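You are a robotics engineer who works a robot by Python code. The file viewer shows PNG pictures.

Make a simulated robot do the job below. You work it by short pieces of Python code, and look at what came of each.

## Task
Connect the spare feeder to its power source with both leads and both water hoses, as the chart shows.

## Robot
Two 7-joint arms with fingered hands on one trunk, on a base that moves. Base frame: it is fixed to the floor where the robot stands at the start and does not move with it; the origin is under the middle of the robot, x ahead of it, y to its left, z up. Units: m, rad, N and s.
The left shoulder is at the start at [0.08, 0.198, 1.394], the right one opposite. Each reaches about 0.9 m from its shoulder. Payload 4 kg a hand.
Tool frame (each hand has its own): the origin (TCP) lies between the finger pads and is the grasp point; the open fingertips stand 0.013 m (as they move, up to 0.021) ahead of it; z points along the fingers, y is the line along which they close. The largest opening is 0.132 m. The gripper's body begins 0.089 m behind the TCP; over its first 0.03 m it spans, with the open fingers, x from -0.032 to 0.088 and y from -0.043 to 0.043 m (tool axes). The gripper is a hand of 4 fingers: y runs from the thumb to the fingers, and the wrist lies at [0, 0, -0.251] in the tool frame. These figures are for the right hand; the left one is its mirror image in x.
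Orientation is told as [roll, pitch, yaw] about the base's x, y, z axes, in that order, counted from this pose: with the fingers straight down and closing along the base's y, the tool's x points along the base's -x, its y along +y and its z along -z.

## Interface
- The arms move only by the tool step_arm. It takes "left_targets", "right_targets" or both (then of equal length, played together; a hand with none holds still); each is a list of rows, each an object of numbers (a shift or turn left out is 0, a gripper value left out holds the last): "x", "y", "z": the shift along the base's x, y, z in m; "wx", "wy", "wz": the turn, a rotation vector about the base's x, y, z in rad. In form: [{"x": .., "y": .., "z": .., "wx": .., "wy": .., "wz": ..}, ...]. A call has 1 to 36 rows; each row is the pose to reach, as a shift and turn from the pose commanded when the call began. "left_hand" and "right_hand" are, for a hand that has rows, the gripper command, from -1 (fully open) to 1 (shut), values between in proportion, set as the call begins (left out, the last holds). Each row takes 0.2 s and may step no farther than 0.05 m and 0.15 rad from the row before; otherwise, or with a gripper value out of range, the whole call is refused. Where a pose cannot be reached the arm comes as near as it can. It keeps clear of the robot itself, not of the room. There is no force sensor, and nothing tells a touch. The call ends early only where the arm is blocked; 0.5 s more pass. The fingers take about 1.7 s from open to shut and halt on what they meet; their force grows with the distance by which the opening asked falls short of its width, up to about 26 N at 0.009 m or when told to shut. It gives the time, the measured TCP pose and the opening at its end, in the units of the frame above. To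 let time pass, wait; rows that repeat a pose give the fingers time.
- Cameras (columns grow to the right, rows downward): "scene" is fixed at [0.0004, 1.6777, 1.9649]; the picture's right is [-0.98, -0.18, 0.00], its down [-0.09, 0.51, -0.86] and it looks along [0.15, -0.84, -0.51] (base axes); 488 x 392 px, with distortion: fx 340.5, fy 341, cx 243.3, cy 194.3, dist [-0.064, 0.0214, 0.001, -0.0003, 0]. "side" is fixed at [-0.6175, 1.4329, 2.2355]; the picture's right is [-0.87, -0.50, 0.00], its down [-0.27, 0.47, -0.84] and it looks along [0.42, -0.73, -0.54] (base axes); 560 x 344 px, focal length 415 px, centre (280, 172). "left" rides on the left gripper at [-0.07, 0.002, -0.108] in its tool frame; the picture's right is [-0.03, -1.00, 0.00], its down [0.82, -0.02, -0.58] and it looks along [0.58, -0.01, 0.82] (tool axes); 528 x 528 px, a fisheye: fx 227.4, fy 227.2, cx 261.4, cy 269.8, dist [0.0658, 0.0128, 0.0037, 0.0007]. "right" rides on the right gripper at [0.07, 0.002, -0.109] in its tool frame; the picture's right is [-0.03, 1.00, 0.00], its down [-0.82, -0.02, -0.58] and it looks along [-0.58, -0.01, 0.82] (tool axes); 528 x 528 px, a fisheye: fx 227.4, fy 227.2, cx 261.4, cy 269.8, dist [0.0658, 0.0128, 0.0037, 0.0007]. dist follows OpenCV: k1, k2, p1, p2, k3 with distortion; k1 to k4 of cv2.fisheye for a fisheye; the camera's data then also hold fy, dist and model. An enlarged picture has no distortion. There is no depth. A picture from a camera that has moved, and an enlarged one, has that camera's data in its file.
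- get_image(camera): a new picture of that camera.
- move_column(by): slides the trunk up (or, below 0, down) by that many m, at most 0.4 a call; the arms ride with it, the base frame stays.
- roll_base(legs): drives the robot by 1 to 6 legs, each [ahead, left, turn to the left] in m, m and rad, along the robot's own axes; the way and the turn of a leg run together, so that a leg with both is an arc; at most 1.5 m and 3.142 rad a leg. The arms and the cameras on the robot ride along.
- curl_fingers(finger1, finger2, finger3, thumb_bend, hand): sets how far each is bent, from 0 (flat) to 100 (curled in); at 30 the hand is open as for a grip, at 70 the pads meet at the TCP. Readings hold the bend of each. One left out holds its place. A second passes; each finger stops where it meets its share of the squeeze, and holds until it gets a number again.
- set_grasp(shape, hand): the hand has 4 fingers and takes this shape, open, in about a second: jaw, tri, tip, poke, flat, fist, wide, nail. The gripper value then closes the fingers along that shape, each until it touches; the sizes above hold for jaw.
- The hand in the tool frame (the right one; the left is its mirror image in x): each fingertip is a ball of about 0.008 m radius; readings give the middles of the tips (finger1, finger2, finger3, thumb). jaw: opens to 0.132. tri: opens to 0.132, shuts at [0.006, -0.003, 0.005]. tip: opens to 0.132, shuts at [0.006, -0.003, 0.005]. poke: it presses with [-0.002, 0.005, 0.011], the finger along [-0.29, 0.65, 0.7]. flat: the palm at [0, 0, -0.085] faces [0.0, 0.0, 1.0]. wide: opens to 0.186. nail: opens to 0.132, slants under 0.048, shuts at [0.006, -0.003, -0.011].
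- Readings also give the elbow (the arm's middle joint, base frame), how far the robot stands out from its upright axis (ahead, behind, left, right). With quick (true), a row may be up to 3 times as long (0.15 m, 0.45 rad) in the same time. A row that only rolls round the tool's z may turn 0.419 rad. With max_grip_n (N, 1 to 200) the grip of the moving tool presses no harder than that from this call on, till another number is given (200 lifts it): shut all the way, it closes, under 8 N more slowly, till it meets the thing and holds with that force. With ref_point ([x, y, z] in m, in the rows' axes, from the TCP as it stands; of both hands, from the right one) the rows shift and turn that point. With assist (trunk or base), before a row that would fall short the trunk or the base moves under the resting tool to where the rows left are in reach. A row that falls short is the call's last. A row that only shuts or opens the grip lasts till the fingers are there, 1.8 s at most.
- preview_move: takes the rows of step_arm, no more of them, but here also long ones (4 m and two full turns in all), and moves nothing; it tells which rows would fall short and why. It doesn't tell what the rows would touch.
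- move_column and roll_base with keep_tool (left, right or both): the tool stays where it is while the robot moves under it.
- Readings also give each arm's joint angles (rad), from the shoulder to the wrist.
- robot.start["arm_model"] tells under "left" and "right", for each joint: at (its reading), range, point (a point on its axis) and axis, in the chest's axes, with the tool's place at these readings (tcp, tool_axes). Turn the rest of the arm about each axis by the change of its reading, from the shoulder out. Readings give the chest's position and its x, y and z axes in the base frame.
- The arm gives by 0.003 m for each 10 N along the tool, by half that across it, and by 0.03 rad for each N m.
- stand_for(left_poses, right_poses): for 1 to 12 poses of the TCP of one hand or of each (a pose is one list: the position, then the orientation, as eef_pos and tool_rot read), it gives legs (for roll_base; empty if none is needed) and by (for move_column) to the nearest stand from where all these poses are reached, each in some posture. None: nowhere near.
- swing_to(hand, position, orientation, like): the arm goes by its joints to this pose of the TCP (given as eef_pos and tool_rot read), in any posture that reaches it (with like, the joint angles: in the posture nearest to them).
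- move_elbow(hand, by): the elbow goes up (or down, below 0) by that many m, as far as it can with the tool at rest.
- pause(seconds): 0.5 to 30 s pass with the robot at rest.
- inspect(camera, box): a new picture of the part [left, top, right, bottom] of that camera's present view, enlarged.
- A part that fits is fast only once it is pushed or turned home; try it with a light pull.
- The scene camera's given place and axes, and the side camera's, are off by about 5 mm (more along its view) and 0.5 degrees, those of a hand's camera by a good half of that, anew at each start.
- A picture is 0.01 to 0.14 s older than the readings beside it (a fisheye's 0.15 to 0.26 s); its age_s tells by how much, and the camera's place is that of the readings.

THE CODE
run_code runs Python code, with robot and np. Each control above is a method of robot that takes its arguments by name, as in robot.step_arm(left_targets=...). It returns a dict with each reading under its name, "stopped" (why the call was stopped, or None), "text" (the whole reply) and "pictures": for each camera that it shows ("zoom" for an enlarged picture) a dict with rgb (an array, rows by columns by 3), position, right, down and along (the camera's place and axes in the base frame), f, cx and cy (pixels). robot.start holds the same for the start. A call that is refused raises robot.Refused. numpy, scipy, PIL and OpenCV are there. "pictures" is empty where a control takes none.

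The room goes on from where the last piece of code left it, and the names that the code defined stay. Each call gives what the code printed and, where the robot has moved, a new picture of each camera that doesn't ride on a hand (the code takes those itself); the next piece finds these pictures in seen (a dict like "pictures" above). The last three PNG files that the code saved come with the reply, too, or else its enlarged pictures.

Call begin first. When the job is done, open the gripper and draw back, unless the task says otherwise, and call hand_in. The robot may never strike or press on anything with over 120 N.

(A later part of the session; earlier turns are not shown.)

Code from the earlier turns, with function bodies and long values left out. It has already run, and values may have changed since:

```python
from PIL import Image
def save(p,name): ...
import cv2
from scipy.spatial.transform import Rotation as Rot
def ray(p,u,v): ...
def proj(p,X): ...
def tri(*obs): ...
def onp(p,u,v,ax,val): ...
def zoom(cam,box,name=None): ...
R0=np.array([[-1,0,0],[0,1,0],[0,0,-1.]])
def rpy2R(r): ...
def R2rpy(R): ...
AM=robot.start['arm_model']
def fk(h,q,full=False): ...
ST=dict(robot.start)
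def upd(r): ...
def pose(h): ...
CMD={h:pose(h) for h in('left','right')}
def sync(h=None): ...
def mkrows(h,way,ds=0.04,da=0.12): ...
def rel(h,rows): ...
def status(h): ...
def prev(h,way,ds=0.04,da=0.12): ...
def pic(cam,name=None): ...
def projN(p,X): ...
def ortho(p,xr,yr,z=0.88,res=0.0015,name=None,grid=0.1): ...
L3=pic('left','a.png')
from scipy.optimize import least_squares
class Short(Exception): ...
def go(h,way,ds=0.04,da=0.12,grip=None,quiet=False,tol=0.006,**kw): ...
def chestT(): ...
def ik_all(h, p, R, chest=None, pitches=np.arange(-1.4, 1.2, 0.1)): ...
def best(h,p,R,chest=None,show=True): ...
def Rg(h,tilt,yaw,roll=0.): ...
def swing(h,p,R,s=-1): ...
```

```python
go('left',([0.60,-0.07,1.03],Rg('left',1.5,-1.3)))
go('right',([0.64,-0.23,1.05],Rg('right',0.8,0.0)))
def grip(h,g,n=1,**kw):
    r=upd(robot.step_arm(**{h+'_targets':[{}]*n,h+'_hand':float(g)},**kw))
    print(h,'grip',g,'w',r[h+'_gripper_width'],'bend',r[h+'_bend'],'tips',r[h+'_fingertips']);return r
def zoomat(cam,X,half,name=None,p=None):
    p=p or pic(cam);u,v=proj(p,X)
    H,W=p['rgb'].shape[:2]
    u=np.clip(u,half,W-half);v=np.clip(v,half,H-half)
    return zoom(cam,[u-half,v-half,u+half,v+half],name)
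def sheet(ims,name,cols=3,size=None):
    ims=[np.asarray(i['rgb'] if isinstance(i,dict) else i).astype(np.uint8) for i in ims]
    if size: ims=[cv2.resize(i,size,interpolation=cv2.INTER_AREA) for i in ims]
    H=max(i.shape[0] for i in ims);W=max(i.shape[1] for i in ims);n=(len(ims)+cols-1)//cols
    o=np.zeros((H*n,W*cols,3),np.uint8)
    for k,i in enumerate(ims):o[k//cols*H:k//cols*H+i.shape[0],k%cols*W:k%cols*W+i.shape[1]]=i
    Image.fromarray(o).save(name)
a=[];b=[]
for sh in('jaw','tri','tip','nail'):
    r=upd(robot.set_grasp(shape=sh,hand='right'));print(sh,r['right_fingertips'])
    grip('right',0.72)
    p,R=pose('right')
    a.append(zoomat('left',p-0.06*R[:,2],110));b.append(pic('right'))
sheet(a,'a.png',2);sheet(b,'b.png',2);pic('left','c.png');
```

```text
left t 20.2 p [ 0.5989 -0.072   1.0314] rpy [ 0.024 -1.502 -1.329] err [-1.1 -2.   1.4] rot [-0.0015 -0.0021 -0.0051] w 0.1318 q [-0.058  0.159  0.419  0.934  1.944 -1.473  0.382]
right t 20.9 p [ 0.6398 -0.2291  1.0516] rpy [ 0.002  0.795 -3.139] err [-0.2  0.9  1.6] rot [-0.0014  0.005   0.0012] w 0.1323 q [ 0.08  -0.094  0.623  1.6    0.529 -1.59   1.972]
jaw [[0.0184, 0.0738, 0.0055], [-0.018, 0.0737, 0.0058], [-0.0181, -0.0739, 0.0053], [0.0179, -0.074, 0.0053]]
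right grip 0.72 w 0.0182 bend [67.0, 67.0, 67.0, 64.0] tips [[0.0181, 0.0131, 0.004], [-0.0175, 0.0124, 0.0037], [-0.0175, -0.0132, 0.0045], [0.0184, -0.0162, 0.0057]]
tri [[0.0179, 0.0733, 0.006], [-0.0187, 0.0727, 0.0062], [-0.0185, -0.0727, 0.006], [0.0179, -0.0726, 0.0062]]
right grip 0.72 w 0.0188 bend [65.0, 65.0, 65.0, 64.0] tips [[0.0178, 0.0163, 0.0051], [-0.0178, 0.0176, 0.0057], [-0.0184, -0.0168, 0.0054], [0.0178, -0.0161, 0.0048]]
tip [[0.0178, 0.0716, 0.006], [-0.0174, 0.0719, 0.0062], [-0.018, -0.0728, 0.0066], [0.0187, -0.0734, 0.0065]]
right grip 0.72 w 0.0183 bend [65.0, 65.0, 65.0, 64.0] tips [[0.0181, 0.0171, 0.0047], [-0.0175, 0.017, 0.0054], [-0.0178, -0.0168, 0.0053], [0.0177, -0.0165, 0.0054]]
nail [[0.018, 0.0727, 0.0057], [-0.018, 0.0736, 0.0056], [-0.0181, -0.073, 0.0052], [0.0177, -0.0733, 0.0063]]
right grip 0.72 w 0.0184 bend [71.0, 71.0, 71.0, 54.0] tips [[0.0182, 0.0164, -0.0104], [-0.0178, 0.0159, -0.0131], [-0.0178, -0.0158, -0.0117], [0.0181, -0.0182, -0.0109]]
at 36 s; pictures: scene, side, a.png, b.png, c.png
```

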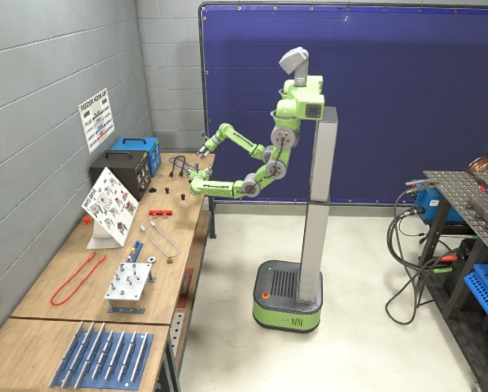

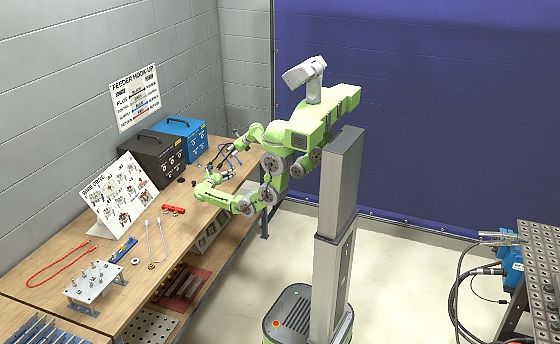

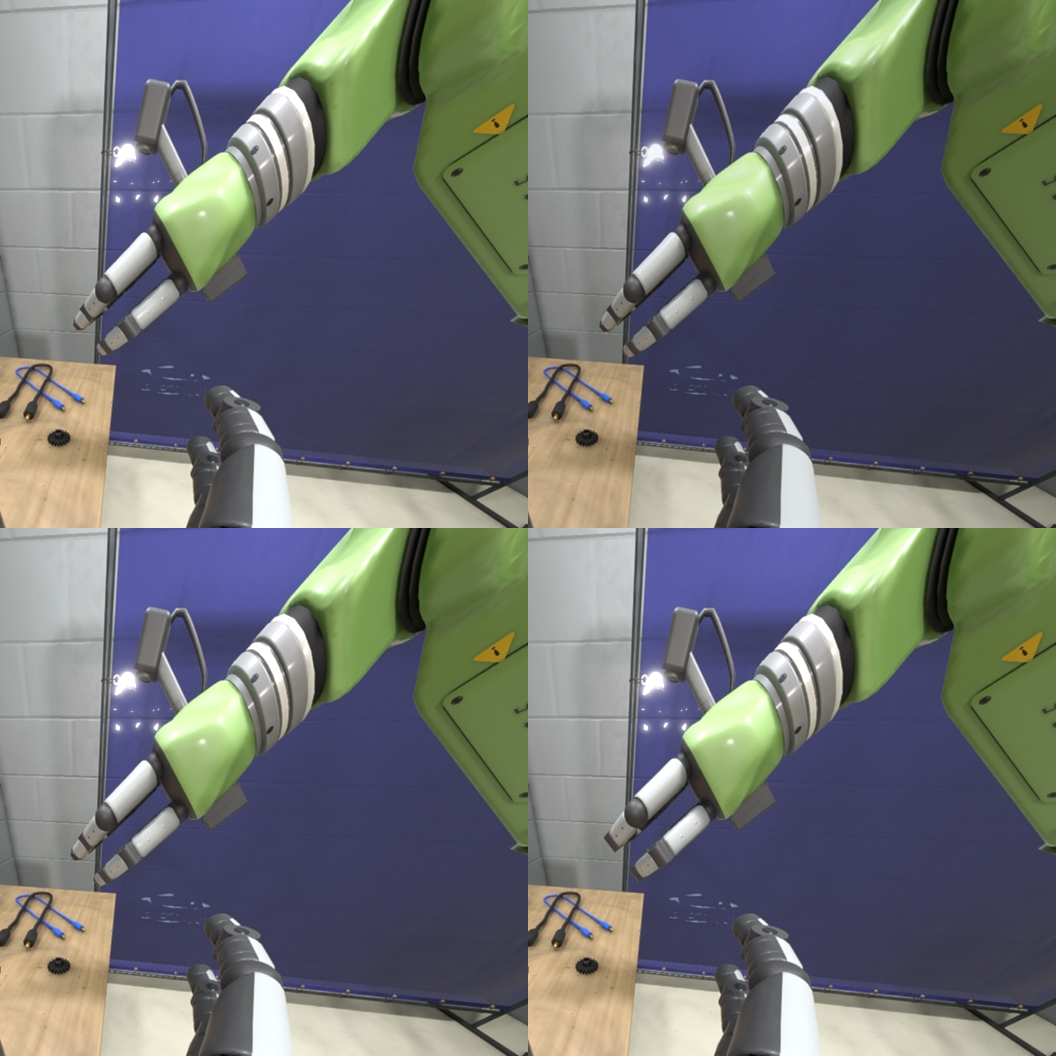

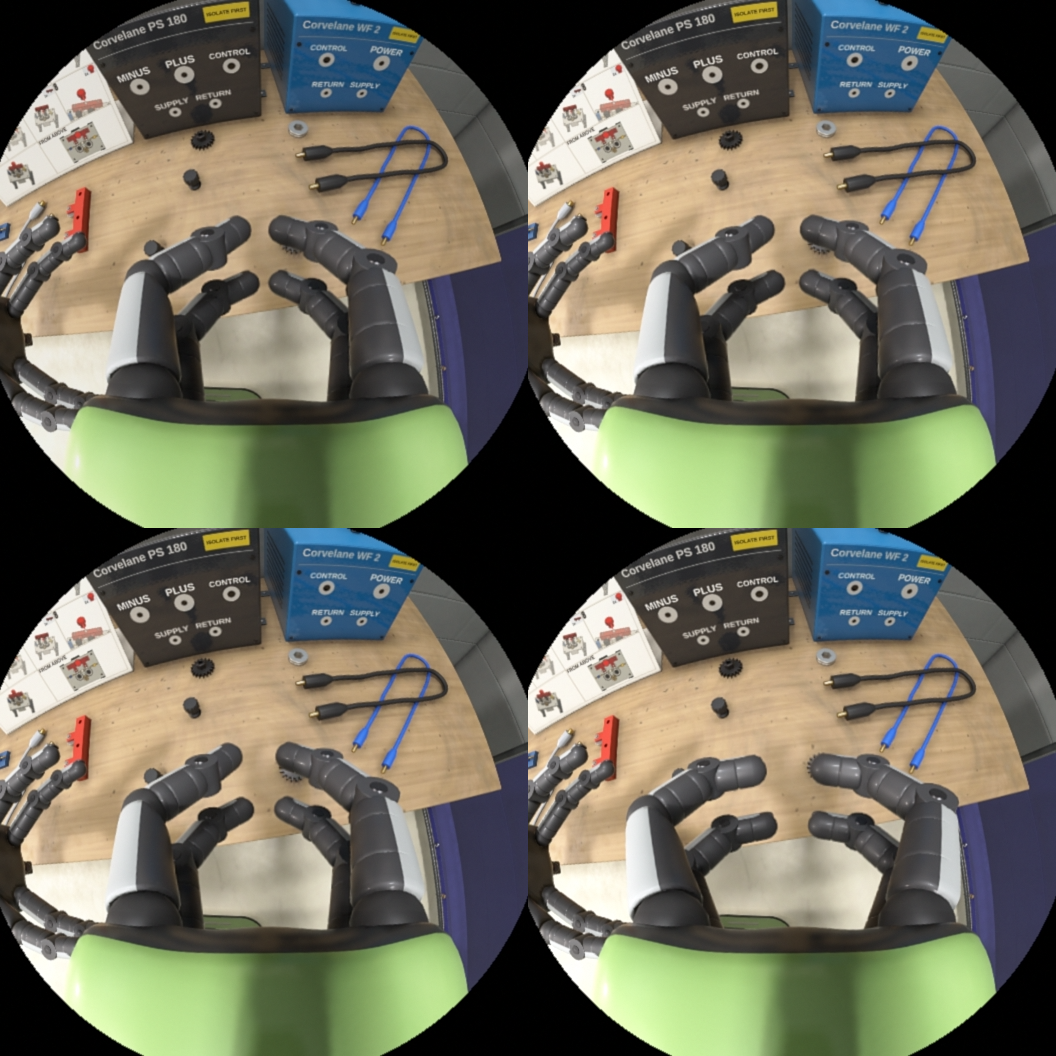

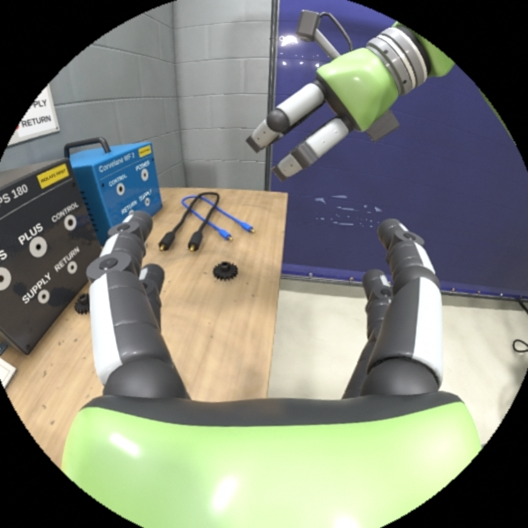

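```python
upd(robot.set_grasp(shape='jaw',hand='right'));grip('right',0.72,n=3)
def plane_view(p,O,ex,ey,xr,yr,res=0.0005,grid=0.02,name=None):
    xs=np.arange(xr[0],xr[1],res);ys=np.arange(yr[0],yr[1],res)
    X=np.array(O)+xs[None,:,None]*np.array(ex)+ys[:,None,None]*np.array(ey)
    uv=projN(p,X).astype(np.float32)
    im=cv2.remap(np.asarray(p['rgb']).astype(np.uint8),uv[...,0],uv[...,1],cv2.INTER_CUBIC)
    if grid:
        o=im.copy()
        for x in np.arange(np.ceil(xr[0]/grid)*grid,xr[1],grid):
            u=int(round((x-xr[0])/res));cv2.line(o,(u,0),(u,im.shape[0]),(0,255,255),1);cv2.putText(im,'%d'%round(x*1000),(u+2,10),0,0.35,(255,0,0),1)
        for y in np.arange(np.ceil(yr[0]/grid)*grid,yr[1],grid):
            v=int(round((y-yr[0])/res));cv2.line(o,(0,v),(im.shape[1],v),(0,255,255),1);cv2.putText(im,'%d'%round(y*1000),(2,v-2),0,0.35,(255,0,0),1)
        im=cv2.addWeighted(im,0.75,o,0.25,0)
    if name: Image.fromarray(im).save(name)
    return im
go('left',([0.57,-0.03,1.06],Rg('left',1.6,-1.5)))
p,R=pose('right');z=zoomat('left',p-0.11*R[:,2],120)
print(R.T@(z['position']-p))
plane_view(z,p,R[:,0],R[:,2],(-0.1,0.12),(-0.28,0.03),name='a.png')
ortho(L3,(0.45,1.15),(-0.8,0.4),z=0.818,name='b.png');
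```

```text
right grip 0.72 w 0.0175 bend [65.0, 65.0, 65.0, 65.0] tips [[0.0171, 0.017, 0.0046], [-0.0174, 0.0167, 0.0051], [-0.018, -0.0172, 0.0045], [0.0168, -0.017, 0.0063]]
left t 40.4 p [ 0.5683 -0.0301  1.0607] rpy [-3.117 -1.539  1.614] err [-1.7 -0.1  0.7] rot [-0.0026  0.0006 -0.003 ] w 0.1318 q [ 0.049  0.239  0.4    0.85   2.208 -1.888  0.522]
[ 0.002  -0.3105 -0.1076]
at 40 s; pictures: scene, side, a.png, b.png
```

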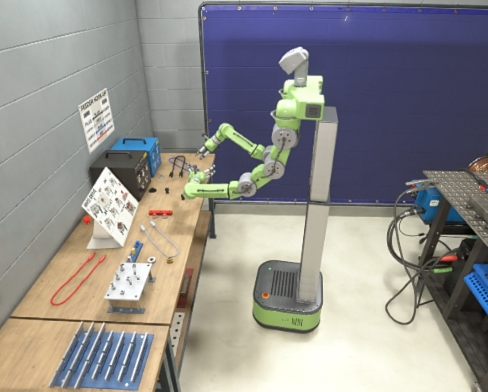

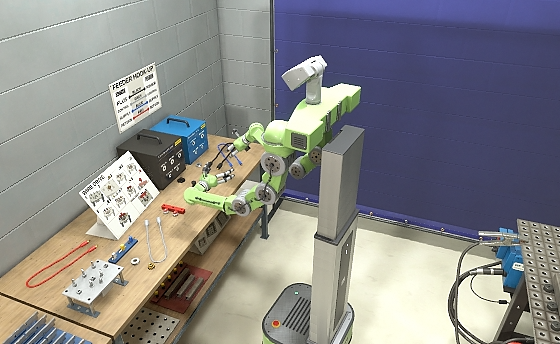

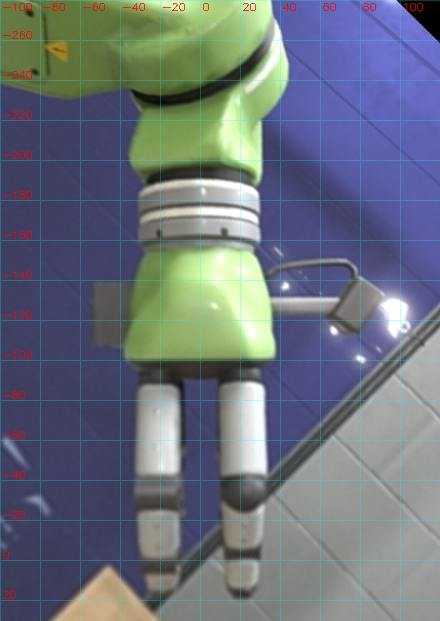

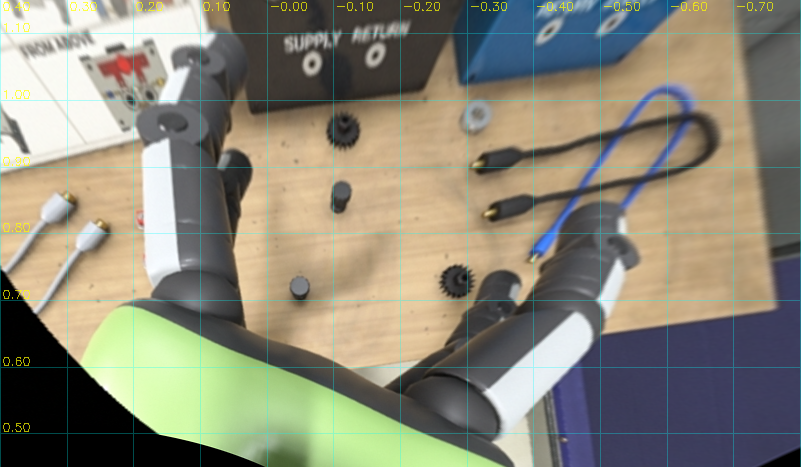

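```python
A0=0.137
def e12(a=None):
    a=A0 if a is None else a
    return np.array([np.cos(a),np.sin(a),0]),np.array([-np.sin(a),np.cos(a),0])
E1,E2=e12();EZ=np.array([0,0,1.])
def W(u,v,z): return u*E1+v*E2+z*EZ
def UV(X): return np.array([X@E1,X@E2,X[2]])
def Rv(h,tilt,yaw,roll=0.):   # camera on the near side; plug points along yaw
    return Rg(h,tilt,yaw,roll)@np.diag([-1,-1,1.])
pr=robot.start['pictures']['right']
for z in(0.03,0.1,0.2,0.25):print(z,onp(pr,345,118,2,z),onp(pr,345,110,2,z))
for zc in(1.39,1.3,1.2):
  ch=(W(0.27,-0.40,zc),Rot.from_euler('z',A0).as_matrix())
  print('chest',zc)
  for h,v in(('left',-0.2),('left',-0.3),('right',-0.48),('right',-0.6)):
    for z in(0.877,0.95):
        print(v,z,end=' ');b=best(h,W(0.935,v,z),Rv(h,0.14,A0),ch,show=False);print(h,{s:(round(x[0],2),x[2].round(2)) for s,x in b.items()})
```

```text
0.03 [0.2317 0.067  0.03  ] [0.1968 0.0645 0.03  ]
0.1 [0.2347 0.043  0.1   ] [0.2022 0.0406 0.1   ]
0.2 [0.2391 0.0087 0.2   ] [0.2098 0.0066 0.2   ]
0.25 [ 0.2412 -0.0085  0.25  ] [ 0.2136 -0.0105  0.25  ]
chest 1.39
-0.2 0.877 left {1: (np.float64(0.25), array([0.  , 0.68, 0.07, 0.82, 2.62, 1.72, 1.04])), -1: (np.float64(0.52), array([ 0.  ,  0.68,  0.07,  0.82,  0.53, -1.72, -1.05]))}
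-0.2 0.95 left {1: (np.float64(0.38), array([0.  , 0.58, 0.32, 0.87, 2.48, 2.  , 0.91])), -1: (np.float64(0.77), array([ 0.  ,  0.58,  0.32,  0.87,  0.66, -2.  , -0.91]))}
-0.3 0.877 left {1: (np.float64(0.22), array([-0.18,  0.65,  0.32,  0.5 ,  2.64,  1.59,  1.28])), -1: (np.float64(0.46), array([-0.18,  0.65,  0.32,  0.5 ,  0.45, -1.59, -0.92]))}
-0.3 0.95 left {1: (np.float64(0.41), array([-0.18,  0.69,  0.14,  0.94,  2.45,  2.  ,  1.08])), -1: (np.float64(0.6), array([-0.18,  0.69,  0.14,  0.94,  0.64, -2.  , -0.74]))}
-0.48 0.877 right {1: (np.float64(0.22), array([-0.21,  0.69,  0.25,  0.53,  2.64,  1.59,  1.31])), -1: (np.float64(0.49), array([-0.21,  0.69,  0.25,  0.53,  0.44, -1.59, -0.89]))}
-0.48 0.95 right {1: (np.float64(0.41), array([-0.21,  0.75,  0.02,  0.99,  2.45,  2.  ,  1.11])), -1: (np.float64(0.54), array([-0.21,  0.58,  0.51,  0.58,  0.56, -1.86, -0.77]))}
-0.6 0.877 right {1: (np.float64(0.25), array([0.01, 0.69, 0.05, 0.83, 2.62, 1.72, 1.04])), -1: (np.float64(0.51), array([ 0.01,  0.69,  0.05,  0.83,  0.53, -1.72, -1.05]))}
-0.6 0.95 right {1: (np.float64(0.38), array([0.01, 0.58, 0.31, 0.87, 2.48, 2.  , 0.9 ])), -1: (np.float64(0.77), array([ 0.01,  0.58,  0.31,  0.87,  0.66, -2.  , -0.92]))}
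chest 1.3
-0.2 0.877 left {1: (np.float64(0.38), array([0.  , 0.51, 0.53, 0.73, 2.48, 2.  , 0.91])), -1: (np.float64(0.69), array([ 0.  ,  0.51,  0.53,  0.73,  0.66, -2.  , -0.91]))}
-0.2 0.95 left {1: (np.float64(0.55), array([0.  , 0.58, 0.51, 0.88, 2.29, 2.31, 0.72])), -1: (np.float64(0.55), array([ 0.  ,  0.58,  0.51,  0.88,  0.85, -2.31, -0.72]))}
-0.3 0.877 left {1: (np.float64(0.41), array([-0.18,  0.59,  0.41,  0.77,  2.45,  2.  ,  1.08])), -1: (np.float64(0.74), array([-0.18,  0.59,  0.41,  0.77,  0.64, -2.  , -0.74]))}
-0.3 0.95 left {1: (np.float64(0.54), array([-0.18,  0.66,  0.38,  0.93,  2.26,  2.32,  0.89])), -1: (np.float64(0.56), array([-0.18,  0.55,  0.73,  0.59,  0.72, -2.15, -0.65]))}
-0.48 0.877 right {1: (np.float64(0.41), array([-0.21,  0.63,  0.34,  0.8 ,  2.45,  2.  ,  1.11])), -1: (np.float64(0.76), array([-0.21,  0.63,  0.34,  0.8 ,  0.63, -2.  , -0.7 ]))}
-0.48 0.95 right {1: (np.float64(0.54), array([-0.21,  0.7 ,  0.31,  0.96,  2.26,  2.32,  0.92])), -1: (np.float64(0.57), array([-0.21,  0.57,  0.69,  0.61,  0.72, -2.15, -0.62]))}
-0.6 0.877 right {1: (np.float64(0.38), array([0.01, 0.52, 0.52, 0.73, 2.48, 2.  , 0.9 ])), -1: (np.float64(0.7), array([ 0.01,  0.52,  0.52,  0.73,  0.66, -2.  , -0.92]))}
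-0.6 0.95 right {1: (np.float64(0.55), array([0.01, 0.58, 0.5 , 0.89, 2.29, 2.31, 0.72])), -1: (np.float64(0.55), array([ 0.01,  0.58,  0.5 ,  0.89,  0.85, -2.31, -0.73]))}
chest 1.2
-0.2 0.877 left {1: (np.float64(0.55), array([0.  , 0.54, 0.73, 0.7 , 2.29, 2.31, 0.72])), -1: (np.float64(0.55), array([ 0.  ,  0.54,  0.73,  0.7 ,  0.85, -2.31, -0.72]))}
-0.2 0.95 left {1: (np.float64(0.36), array([0.  , 0.61, 0.87, 0.59, 2.15, 2.5 , 0.58])), -1: (np.float64(0.36), array([ 0.  ,  0.61,  0.87,  0.59,  0.99, -2.5 , -0.59]))}
-0.3 0.877 left {1: (np.float64(0.54), array([-0.18,  0.6 ,  0.63,  0.74,  2.26,  2.32,  0.89])), -1: (np.float64(0.54), array([-0.18,  0.6 ,  0.63,  0.74,  0.83, -2.32, -0.55]))}
-0.3 0.95 left {1: (np.float64(0.35), array([-0.18,  0.67,  0.77,  0.62,  2.12,  2.51,  0.75])), -1: (np.float64(0.35), array([-0.18,  0.67,  0.77,  0.62,  0.96, -2.51, -0.42]))}
-0.48 0.877 right {1: (np.float64(0.54), array([-0.21,  0.63,  0.58,  0.76,  2.26,  2.32,  0.92])), -1: (np.float64(0.54), array([-0.21,  0.63,  0.58,  0.76,  0.82, -2.32, -0.52]))}
-0.48 0.95 right {1: (np.float64(0.35), array([-0.21,  0.7 ,  0.73,  0.64,  2.12,  2.51,  0.77])), -1: (np.float64(0.35), array([-0.21,  0.7 ,  0.73,  0.64,  0.96, -2.51, -0.38]))}
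-0.6 0.877 right {1: (np.float64(0.55), array([0.01, 0.54, 0.72, 0.71, 2.29, 2.31, 0.72])), -1: (np.float64(0.55), array([ 0.01,  0.54,  0.72,  0.71,  0.85, -2.31, -0.73]))}
-0.6 0.95 right {1: (np.float64(0.36), array([0.01, 0.61, 0.87, 0.59, 2.16, 2.5 , 0.58])), -1: (np.float64(0.36), array([ 0.01,  0.61,  0.87,  0.59,  0.99, -2.5 , -0.59]))}
at 40 s; pictures: none, as the robot has not moved
```

```python
def Rz(a): return Rot.from_euler('z',a).as_matrix()
go('left',[([0.56,0.15,1.06],Rg('left',1.0,-0.6)),([0.54,0.2,1.03],Rg('left',0.5,0.0))])
go('right',([0.54,-0.2,1.03],Rg('right',0.5,0.0)))
for h in('left','right'):
    p,R=CMD[h]
    for s in(1,-1):
        print(h,s,best(h,p,R@Rz(s*0.5),show=False)[-1][2])
```

```text
left t 44.0 p [0.5389 0.1997 1.0308] rpy [-0.001 -0.501  0.007] err [-1.1 -0.3  0.8] rot [-0.0009 -0.001   0.0065] w 0.1318 q [ 0.007 -0.483  1.143  1.431  0.632 -1.936  2.197]
right t 45.0 p [ 0.5393 -0.198   1.0313] rpy [0.003 0.507 3.138] err [-0.7  2.   1.3] rot [-0.0026 -0.007  -0.005 ] w 0.0175 q [ 0.    -0.3    0.829  1.658  0.695 -2.068  2.272]
left 1 [ 0.0053 -0.3184  0.8767  1.6108  0.6933 -2.0544  1.7572]
left -1 [ 0.0056 -0.4966  1.1814  1.3842  0.6169 -1.909   2.6803]
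right 1 [ 0.0089 -0.4957  1.1784  1.3861  0.62   -1.9091  2.6783]
right -1 [ 0.0091 -0.3172  0.8731  1.613   0.6966 -2.0545  1.7552]
at 45 s; pictures: scene, side
```

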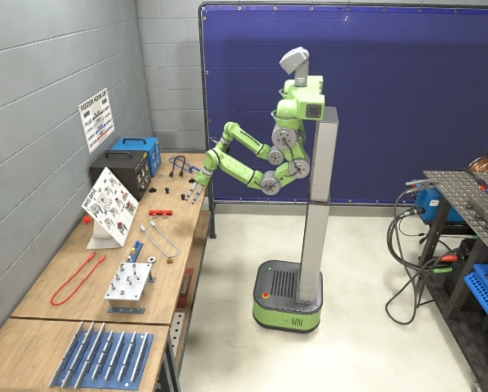

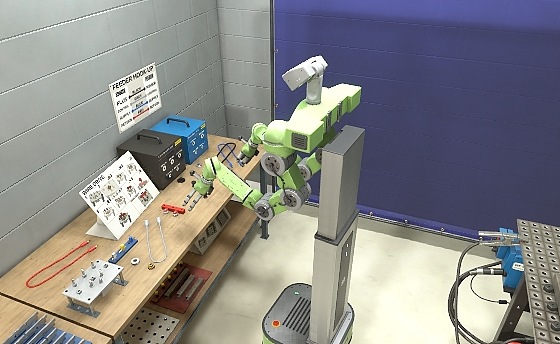

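```python
for h,s in(('left',1),('right',-1)):
    p,R=CMD[h]
    go(h,[(p,R@Rz(s*np.pi/2)),(p,R@Rz(s*np.pi)),(p,Rv(h,0.2,0))],da=0.14,grip=-1)
def base(u,v,head,via=None):
    legs=[];x,y,a=ST['robot x, y, heading']
    for (uu,vv,hh) in (via or [])+[(u,v,head)]:
        T=W(uu,vv,0);d=np.array([T[0]-x,T[1]-y]);dt=hh-a
        # arc: body velocity constant
        c,s=np.cos(a),np.sin(a);dl=np.array([c*d[0]+s*d[1],-s*d[0]+c*d[1]])
        if abs(dt)>0.02:
            legs.append([0.,0.,float(dt)]);c,s=np.cos(hh),np.sin(hh);dl=np.array([c*d[0]+s*d[1],-s*d[0]+c*d[1]]);a=hh
        if np.linalg.norm(dl)>0.003: legs.append([float(dl[0]),float(dl[1]),0.])
        x,y=T[0],T[1]
    print(legs)
    r=upd(robot.roll_base(legs=legs));print(r['text'].split('time:')[0],r['stopped'],r['robot x, y, heading'],UV(np.array(r['chest position'])));sync();return r
base(0.27,-0.40,A0,via=[(0.0,-0.40,A0)])
status('left');status('right')
P1=pic('left','a.png');P2=pic('right','b.png')
```

```text
left t 50.9 p [0.5392 0.2006 1.0317] rpy [-0.002  0.198  3.143] err [-0.8  0.6  1.7] rot [0.002  0.002  0.0018] w 0.1318 q [ 0.007 -0.129  1.019  1.258  1.016 -2.539 -0.564]
right t 56.8 p [ 0.5404 -0.1986  1.0322] rpy [-0.008 -0.2    0.001] err [0.4 1.4 2.2] rot [-0.0078 -0.     -0.0006] w 0.1316 q [-0.002 -0.03   0.84   1.405  1.14  -2.7   -0.426]
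[[0.0, 0.0, 0.139], [-0.003637629811724885, -0.4051514706009886, 0.0], [0.27, -6.938893903907228e-18, 0.0]]
 None [0.3164, -0.3582, 0.135] [ 0.2718 -0.3996  1.3818]
left t 62.4 p [ 0.8278 -0.0872  1.0292] rpy [ 0.     0.2   -3.006] err [0. 0. 0.] rot [0. 0. 0.] w 0.1318 q [ 0.007 -0.129  1.033  1.25   1.025 -2.552 -0.553]
right t 62.4 p [ 0.8815 -0.4824  1.0305] rpy [-0.003 -0.197  0.134] err [0. 0. 0.] rot [0. 0. 0.] w 0.1316 q [ 0.    -0.028  0.84   1.401  1.141 -2.697 -0.426]
at 62 s; pictures: scene, side, a.png, b.png
```

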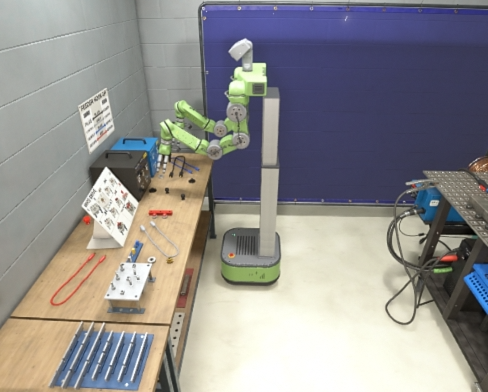

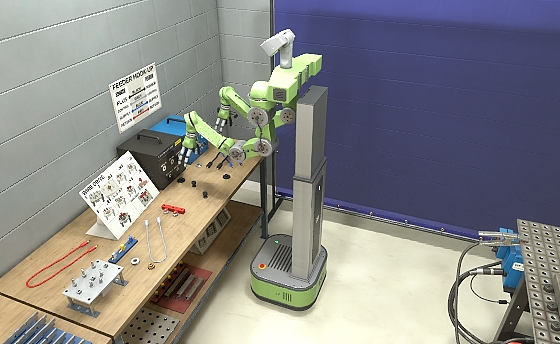

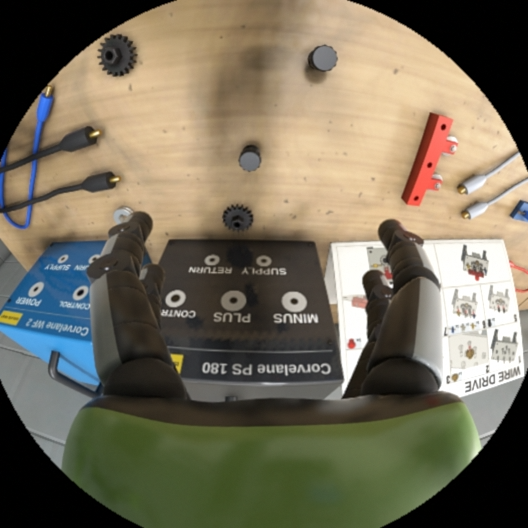

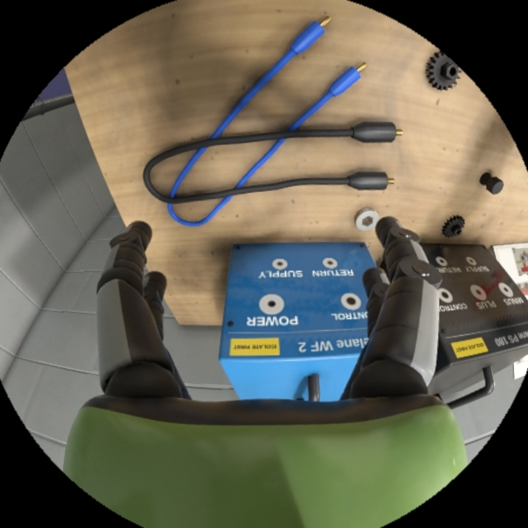

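```python
def onU(p,u,v,U):
    o,d=ray(p,u,v);return o+d*(U-o@E1)/(d@E1)
SK={}
for k,px in dict(MINUS=(294,300),PLUS=(233,299),sCTRL=(175,298),sSUP=(263,261),sRET=(212,260)).items(): SK[k]=onU(P1,*px,0.97)
for k,px in dict(POWER=(271,303),fCTRL=(350,300),fSUP=(280,263),fRET=(330,262)).items(): SK[k]=onU(P2,*px,0.97)
for k in SK:print(k,SK[k],UV(SK[k]))
zl=zoom('left',[160,215,320,345]);zr=zoom('right',[240,215,380,345])
plane_view(zl,W(0.97,0,0),-E2,-EZ,(0.11,0.37),(-1.02,-0.82),res=0.0004,name='a.png')
plane_view(zr,W(0.97,0,0),-E2,-EZ,(0.43,0.66),(-1.02,-0.82),res=0.0004,name='b.png')
zb=zoom('right',[285,10,410,200],'c.png')
```

```text
MINUS [ 0.9817 -0.0185  0.942 ] [ 0.97   -0.1524  0.942 ]
PLUS [ 0.9931 -0.1007  0.942 ] [ 0.97   -0.2354  0.942 ]
sCTRL [ 1.0043 -0.1819  0.9438] [ 0.97   -0.3174  0.9438]
sSUP [ 0.9875 -0.0604  0.8674] [ 0.97   -0.1947  0.8674]
sRET [ 0.9986 -0.1407  0.8672] [ 0.97   -0.2758  0.8672]
POWER [ 1.0417 -0.4533  0.946 ] [ 0.97   -0.5913  0.946 ]
fCTRL [ 1.0266 -0.3439  0.9455] [ 0.97   -0.4808  0.9455]
fSUP [ 1.0394 -0.4371  0.8702] [ 0.97   -0.5749  0.8702]
fRET [ 1.0284 -0.3573  0.87  ] [ 0.97   -0.4944  0.87  ]
at 62 s; pictures: a.png, b.png, c.png
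```

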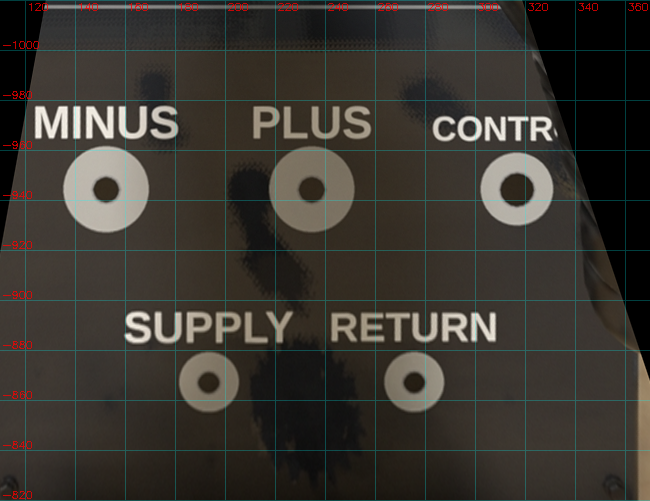

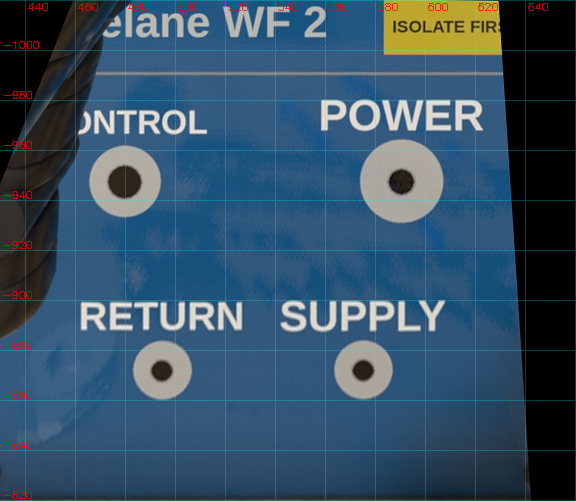

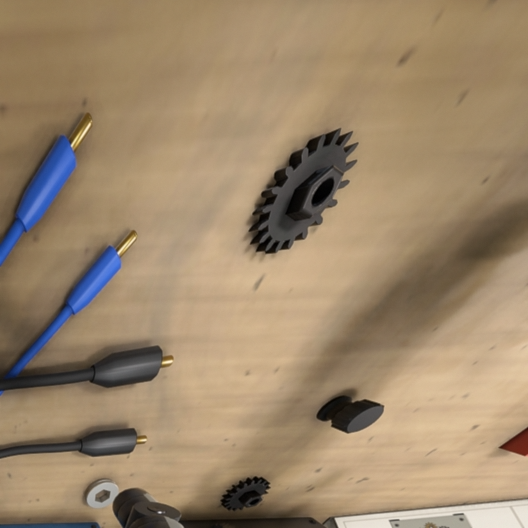

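```python
from scipy.ndimage import map_coordinates,gaussian_filter
RAD=dict(MINUS=(17,5.1),PLUS=(17,5.1),POWER=(17,5.1),sCTRL=(14.5,6.8),fCTRL=(14.5,6.8),sSUP=(12,4.3),sRET=(12,4.3),fSUP=(12,4.3),fRET=(12,4.3))
def findring(p,k,search=9,dbg=None):
    res=0.00025;H=0.032
    im=plane_view(p,SK[k],-E2,-EZ,(-H,H),(-H,H),res=res,grid=None)
    g=gaussian_filter(im[...,0].astype(float),1.0);c0=H/res;ro,ri=[r/1000/res for r in RAD[k]]
    T=np.zeros((int(2*ro+17)//2*2+1,)*2,np.float32);n=T.shape[0]//2
    yy,xx=np.mgrid[-n:n+1,-n:n+1];rr=np.hypot(xx,yy);T[(rr<ro)&(rr>ri)]=1
    m=cv2.matchTemplate(g.astype(np.float32),T,cv2.TM_CCOEFF_NORMED);j,i=np.unravel_index(m.argmax(),m.shape);sc=m.max()
    c=np.array([i+n,j+n],float)
    th=np.linspace(0,2*np.pi,72,endpoint=False);d=np.stack([np.cos(th),np.sin(th)],1)
    rs=np.arange(ro-7,ro+7,0.25);P=c+d[:,None,:]*rs[None,:,None]
    v=map_coordinates(g,[P[...,1],P[...,0]],order=1);gr=-np.gradient(v,axis=1);gr=np.clip(gr-0.4*gr.max(1,keepdims=True),0,None)
    re=(gr*rs).sum(1)/(gr.sum(1)+1e-9);E=c+d*re[:,None]
    def f(x):
        q=E-x[:2];a=np.arctan2(q[:,1],q[:,0]);return np.hypot(*q.T)-(x[2]+x[3]*np.cos(2*a)+x[4]*np.sin(2*a))
    s=least_squares(f,[*c,ro,0,0],loss='soft_l1',f_scale=0.3);rms=np.percentile(np.abs(s.fun),90)*res*1000
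    X=SK[k]-E2*(s.x[0]-c0)*res-EZ*(s.x[1]-c0)*res
    if dbg is not None:
        im=im.copy();cv2.circle(im,(int(s.x[0]*16),int(s.x[1]*16)),int(s.x[2]*16),(255,0,0),1,shift=4);dbg.append(im)
    return X,sc,rms,s.x[2]*res*1000
OBS=[]
def sight(h,keys=None):
    p=pic(h);pt,Rt=pose(h);out=[]
    for k in keys or SK:
        u,v=proj(p,SK[k])
        if not(40<u<488 and 30<v<390) or np.hypot(u-261,v-270)>215: continue
        z=zoom(h,[u-44,v-44,u+44,v+44]) if min(u,v)>44 and u<484 else None
        if z is None: continue
        X,sc,rms,r=findring(z,k)
        if sc>0.8 and rms<0.25:
            d=X-z['position'];Rc=np.stack([z['right'],z['down'],z['along']],1)
            OBS.append(dict(h=h,k=k,c=np.array(z['position']),Rc=Rc,d=Rc.T@d/np.linalg.norm(d),t=ST['time'],r=r,base=tuple(ST['robot x, y, heading'])))
            out.append((k,(UV(X)[1:]*1000).round(1),round(r,1)))
    print(h,out)
sight('left');sight('right')
dbg=[]
for k in('POWER','fSUP','fCTRL'):print(findring(zr,k,dbg=dbg))
sheet(dbg,'a.png')
```

```text
left [('MINUS', array([-152.2,  944.5]), np.float64(17.1)), ('PLUS', array([-234.4,  944.6]), np.float64(17.1)), ('sCTRL', array([-316.5,  944.7]), np.float64(14.5)), ('sSUP', array([-193.3,  867.6]), np.float64(11.9)), ('sRET', array([-275.3,  867.6]), np.float64(11.9)), ('fCTRL', array([-485.3,  944.5]), np.float64(14.6)), ('fSUP', array([-582.4,  867.6]), np.float64(11.9))]
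right [('sSUP', array([-191.2,  871.5]), np.float64(11.8)), ('sRET', array([-272.5,  871.7]), np.float64(11.8)), ('POWER', array([-590.4,  947.8]), np.float64(16.7)), ('fCTRL', array([-479.9,  947.6]), np.float64(14.3)), ('fSUP', array([-575.2,  872.4]), np.float64(11.6)), ('fRET', array([-494.8,  872.3]), np.float64(11.7))]
(array([ 1.0416, -0.4525,  0.9477]), np.float32(0.96309817), np.float64(0.03029700596497271), np.float64(16.686822627928684))
(array([ 1.0395, -0.4373,  0.8723]), np.float32(0.957749), np.float64(0.04290844985460218), np.float64(11.686827785530289))
(array([ 1.0264, -0.3429,  0.9476]), np.float32(0.95999646), np.float64(0.04105103805049167), np.float64(14.290855278016949))
at 62 s; pictures: a.png
```

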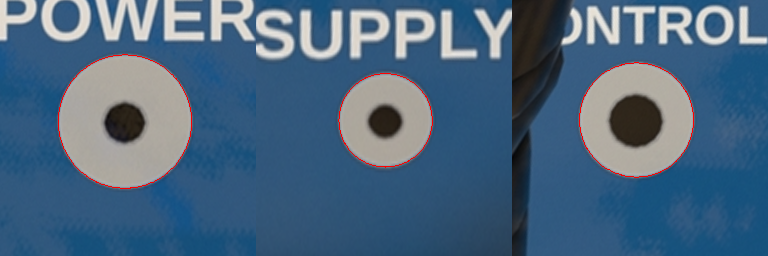

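```python
def column(by,keep='both'):
    r=upd(robot.move_column(by=by,keep_tool=keep) if keep else robot.move_column(by=by));print(r['text'].split('time:')[0],r['stopped'],r['chest position']);sync()
go('left',(W(0.78,-0.15,0.98),Rv('left',0.3,A0)));go('right',(W(0.78,-0.62,0.98),Rv('right',0.3,A0)))
column(-0.07)
for (u,v,z,t,y) in[(0.78,-0.15,0.98,0.3,0),(0.86,-0.2,0.93,0.14,0),(0.86,-0.27,0.93,0.14,0.6),(0.86,-0.2,0.95,0.14,-0.7),(0.85,-0.33,0.97,0.5,-0.4),(0.88,-0.28,0.99,0.14,0)]:
    go('left',(W(u,v,z),Rv('left',t,A0+y)),quiet=True);sight('left')
go('left',(W(0.76,-0.1,0.98),Rv('left',0.3,A0)))
for (u,v,z,t,y) in[(0.78,-0.62,0.98,0.3,0),(0.86,-0.56,0.93,0.14,0),(0.86,-0.5,0.93,0.14,-0.6),(0.86,-0.58,0.95,0.14,0.7),(0.85,-0.42,0.97,0.5,0.4),(0.88,-0.5,0.99,0.14,0),(0.86,-0.33,0.95,0.2,0.1)]:
    go('right',(W(u,v,z),Rv('right',t,A0+y)),quiet=True);sight('right')
go('right',(W(0.76,-0.6,0.98),Rv('right',0.3,A0)))
```

```text
left t 63.4 p [ 0.7931 -0.0426  0.9831] rpy [-0.004  0.299 -3.01 ] err [-0.0773 -0.5315  3.1   ] rot [ 0.0037  0.0015 -0.0042] w 0.1318 q [ 0.145 -0.257  0.833  1.531  0.869 -2.279 -0.874]
right t 64.3 p [ 0.8568 -0.5089  0.9798] rpy [ 0.004 -0.302  0.133] err [-0.5661 -1.2353 -0.2   ] rot [ 0.0041 -0.0015 -0.0028] w 0.1316 q [ 0.066 -0.171  0.653  1.669  0.89  -2.339 -0.761]
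 None [0.3211, -0.3587, 1.3484]
left [('MINUS', array([-152. ,  946.8]), np.float64(17.1)), ('PLUS', array([-234.2,  947.3]), np.float64(17.1)), ('sSUP', array([-193.5,  869.9]), np.float64(11.9)), ('sRET', array([-275.5,  870.4]), np.float64(11.9)), ('fCTRL', array([-484.2,  948.4]), np.float64(14.5)), ('fRET', array([-499.9,  871.7]), np.float64(11.9))]
left [('MINUS', array([-152.5,  945.4]), np.float64(17.3)), ('PLUS', array([-235.7,  945.4]), np.float64(17.2)), ('sSUP', array([-194.1,  867.2]), np.float64(12.1)), ('sRET', array([-277.3,  867.2]), np.float64(12.1)), ('fRET', array([-505.2,  867.5]), np.float64(12.1))]
left [('MINUS', array([-143.5,  943. ]), np.float64(17.9)), ('PLUS', array([-230. ,  943.8]), np.float64(17.7)), ('sSUP', array([-186.9,  863.4]), np.float64(12.4)), ('sRET', array([-272.5,  864.7]), np.float64(12.3))]
left [('PLUS', array([-238.7,  944.8]), np.float64(17.4)), ('sCTRL', array([-323.9,  944. ]), np.float64(15.0)), ('sSUP', array([-197. ,  867.5]), np.float64(12.1)), ('sRET', array([-281.3,  865.7]), np.float64(12.2))]
left [('MINUS', array([-149.5,  947.6]), np.float64(17.1)), ('sCTRL', array([-314. ,  947.2]), np.float64(14.5)), ('sSUP', array([-190.5,  870.4]), np.float64(11.9)), ('sRET', array([-272.7,  870.1]), np.float64(11.9)), ('fCTRL', array([-482.6,  946.6]), np.float64(14.5)), ('fRET', array([-497.7,  869.7]), np.float64(11.9))]
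left [('PLUS', array([-230.9,  944.7]), np.float64(17.4)), ('sCTRL', array([-314.3,  944.7]), np.float64(14.7)), ('sSUP', array([-189.1,  866.3]), np.float64(12.1)), ('sRET', array([-272.5,  866.4]), np.float64(12.1)), ('fSUP', array([-584. ,  866.6]), np.float64(12.1))]
left t 78.4 p [0.7663 0.0037 0.9781] rpy [ 0.008  0.301 -3.008] err [-0.2361 -1.0316 -1.9   ] rot [-0.0074 -0.002  -0.0058] w 0.1318 q [ 0.3   -0.295  0.955  1.538  1.054 -2.459 -0.873]
right [('sCTRL', array([-311.4,  948.2]), np.float64(14.3)), ('sRET', array([-270.6,  872.2]), np.float64(11.8)), ('POWER', array([-589.5,  948.2]), np.float64(16.7)), ('fSUP', array([-574.3,  872.6]), np.float64(11.7)), ('fRET', array([-493.6,  872.5]), np.float64(11.7))]
right [('sRET', array([-272.1,  871.3]), np.float64(11.8)), ('POWER', array([-591.4,  947.3]), np.float64(16.8)), ('fSUP', array([-576.1,  871.4]), np.float64(11.7)), ('fRET', array([-495.2,  871.4]), np.float64(11.7))]
right [('POWER', array([-593.6,  949.4]), np.float64(16.8)), ('fSUP', array([-578.2,  873.1]), np.float64(11.7)), ('fRET', array([-497. ,  872.7]), np.float64(11.8))]
right [('fCTRL', array([-469.4,  944.4]), np.float64(15.2)), ('fSUP', array([-570.9,  868.6]), np.float64(12.1)), ('fRET', array([-485.7,  865.7]), np.float64(12.4))]
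right [('PLUS', array([-229.3,  953.7]), np.float64(16.9)), ('sCTRL', array([-310.6,  953.1]), np.float64(14.3)), ('sRET', array([-269.7,  877.6]), np.float64(11.7)), ('POWER', array([-589.4,  950.4]), np.float64(16.8)), ('fSUP', array([-573.1,  875. ]), np.float64(11.7)), ('fRET', array([-492.4,  875.6]), np.float64(11.7))]
right [('PLUS', array([-228.2,  947.8]), np.float64(17.1)), ('sSUP', array([-187.7,  871.6]), np.float64(11.9)), ('POWER', array([-590.4,  948. ]), np.float64(16.7)), ('fCTRL', array([-478.7,  947.9]), np.float64(14.4)), ('fSUP', array([-574.9,  872.3]), np.float64(11.7)), ('fRET', array([-493.8,  872.2]), np.float64(11.7))]
right [('sCTRL', array([-314.7,  947. ]), np.float64(14.4)), ('sRET', array([-273.3,  869.9]), np.float64(11.9)), ('fSUP', array([-578.5,  870.5]), np.float64(11.7))]
right t 92.7 p [ 0.835  -0.4932  0.9792] rpy [ 0.001 -0.298  0.142] err [ 0.178  -2.6165 -0.8   ] rot [0.0007 0.0021 0.0053] w 0.1316 q [ 0.017 -0.3    0.918  1.635  1.037 -2.557 -0.564]
at 93 s; pictures: scene, side, 211_zoom.png, 212_zoom.png, 213_zoom.png
```

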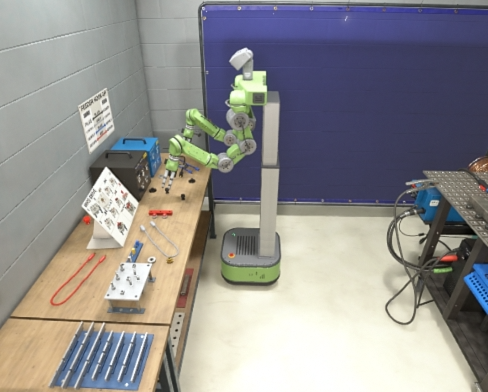

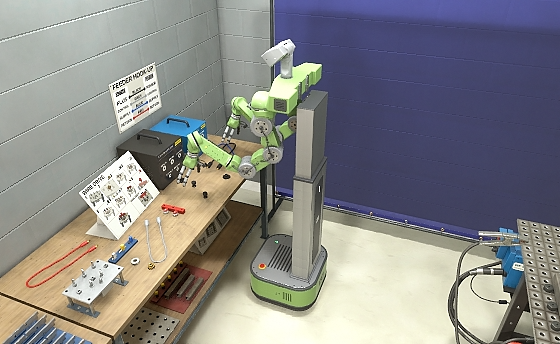

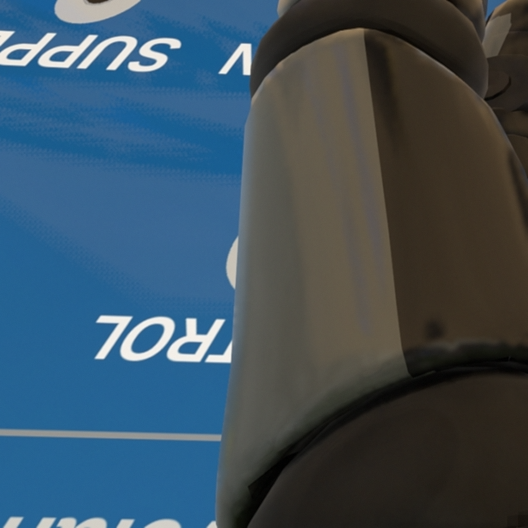

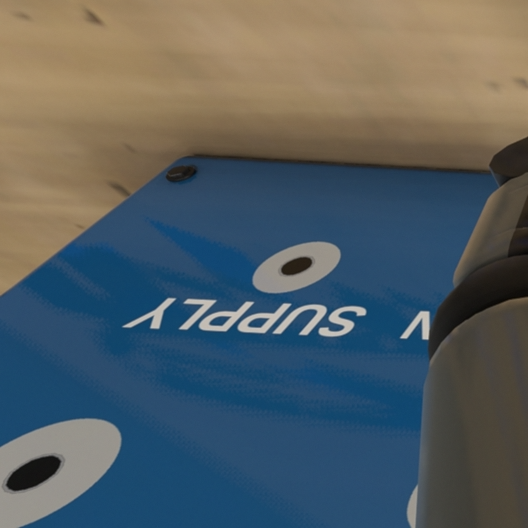

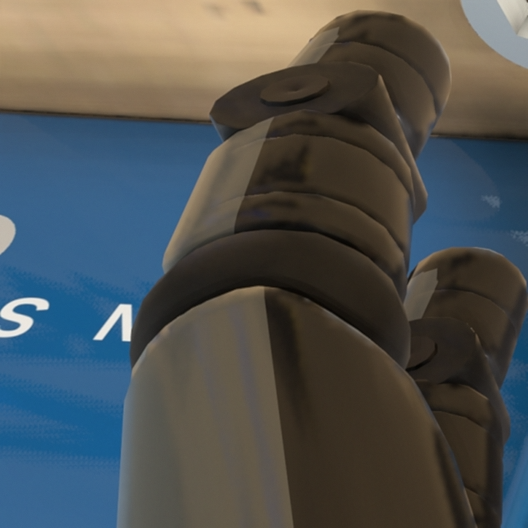

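```python
KEYS=list(SK);UP=['MINUS','PLUS','sCTRL','POWER','fCTRL']
def ba(obs,verbose=True):
    views=sorted({(o['h'],o['t']) for o in obs});vi={v:i for i,v in enumerate(views)}
    def socks(x):
        e1,e2=e12(x[1]);c=W(x[0],-0.4,0)
        return {k:c+e2*(x[4+i]+0.4)+EZ*(x[2] if k in UP else x[3]) for i,k in enumerate(KEYS)}
    def f(x):
        S=socks(x);cal={'left':x[13:19],'right':x[19:25]};vn=x[25:].reshape(-1,6);res=[]
        for o in obs:
            c6=cal[o['h']];n=vn[vi[(o['h'],o['t'])]]
            Rc=o['Rc']@Rot.from_rotvec(c6[3:]).as_matrix();c=o['c']+o['Rc']@c6[:3]
            tcp=o['c']+o['Rc'][:,2]*0.129;Rn=Rot.from_rotvec(n[3:]).as_matrix()
            c=tcp+Rn@(c-tcp)+n[:3];Rc=Rn@Rc
            d=Rc.T@(S[o['k']]-c);res.append((d/np.linalg.norm(d)-o['d'])/0.0005)
        return np.concatenate(res+[x[13:16]/.003,x[16:19]/.005,x[19:22]/.003,x[22:25]/.005,(vn[:,:3]/.0007).ravel(),(vn[:,3:]/.003).ravel()])
    x0=np.zeros(25+6*len(views));x0[:4]=[0.97,A0,0.946,0.87];x0[4:13]=[UV(SK[k])[1] for k in KEYS]
    s=least_squares(f,x0,x_scale=0.001,loss='soft_l1',f_scale=2);x=s.x
    sd=np.sqrt(np.diag(np.linalg.inv(s.jac.T@s.jac)))
    if verbose:
        print('geom',x[:13],'\nsd',sd[:13]);print('L',x[13:19],sd[13:19],'\nR',x[19:25],sd[19:25]);print('rms',np.sqrt(np.mean(s.fun[:3*len(obs)]**2)));print(x[25:].reshape(-1,6)*1000)
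    return socks(x),{'left':x[13:19],'right':x[19:25]},x[1]
S2,CAL,AF=ba(OBS)
```

```text
geom [ 0.9645  0.1401  0.952   0.8768 -0.1561 -0.2364 -0.3166 -0.1963 -0.2765 -0.5919 -0.4818 -0.5768 -0.4967] 
sd [0.0007 0.0022 0.0015 0.0015 0.0009 0.0008 0.0008 0.0008 0.0008 0.0009 0.0008 0.0009 0.0008]
L [-0.0031  0.0025 -0.0012 -0.0016  0.0004 -0.0009] [0.0008 0.0012 0.0012 0.0019 0.002  0.0019] 
R [-0.0016  0.0007 -0.0036  0.0025 -0.0014 -0.0003] [0.0008 0.0012 0.0012 0.0022 0.0019 0.0018]
rms 0.3344226954340735
[[ -1.2195  -0.0605   0.2343  -1.1013   1.2285   0.5691]
 [  0.066   -1.0925  -0.7123   3.3897   1.3577  -1.7692]
 [ -0.5746   0.7843   0.6521  -0.0954  -1.5448   0.7205]
 [  0.7241   1.3786   0.6816   0.8222  -0.1639 -11.8344]
 [  0.9977   0.0054   0.3457   1.1084   0.0269  19.8973]
 [  0.3024  -0.3564  -0.1685  -2.4514  -0.7464  -0.1381]
 [ -0.5173  -0.738   -0.935   -1.0258   0.2231   0.4521]
 [ -1.2226   0.1928   0.9041   0.4632  -0.5544   1.0426]
 [ -0.1404  -0.3461   0.6664   0.144   -1.6085   0.7577]
 [ -0.7054   0.5711   1.1333   0.6652  -0.5019   2.801 ]
 [  0.7408  -0.1243  -0.8898   0.6013   1.1782  -0.3698]
 [  1.5495   0.9967  -0.5002   6.731    0.9383 -21.0716]
 [ -0.2978  -0.971   -2.1818  -8.866    3.2319   1.8987]
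 [ -0.0229  -0.7955  -0.4132  -1.5676   2.8524   0.3071]
 [  0.4523   0.7565   0.3766  -1.2149  -3.4748  -1.423 ]]
at 93 s; pictures: none, as the robot has not moved
```

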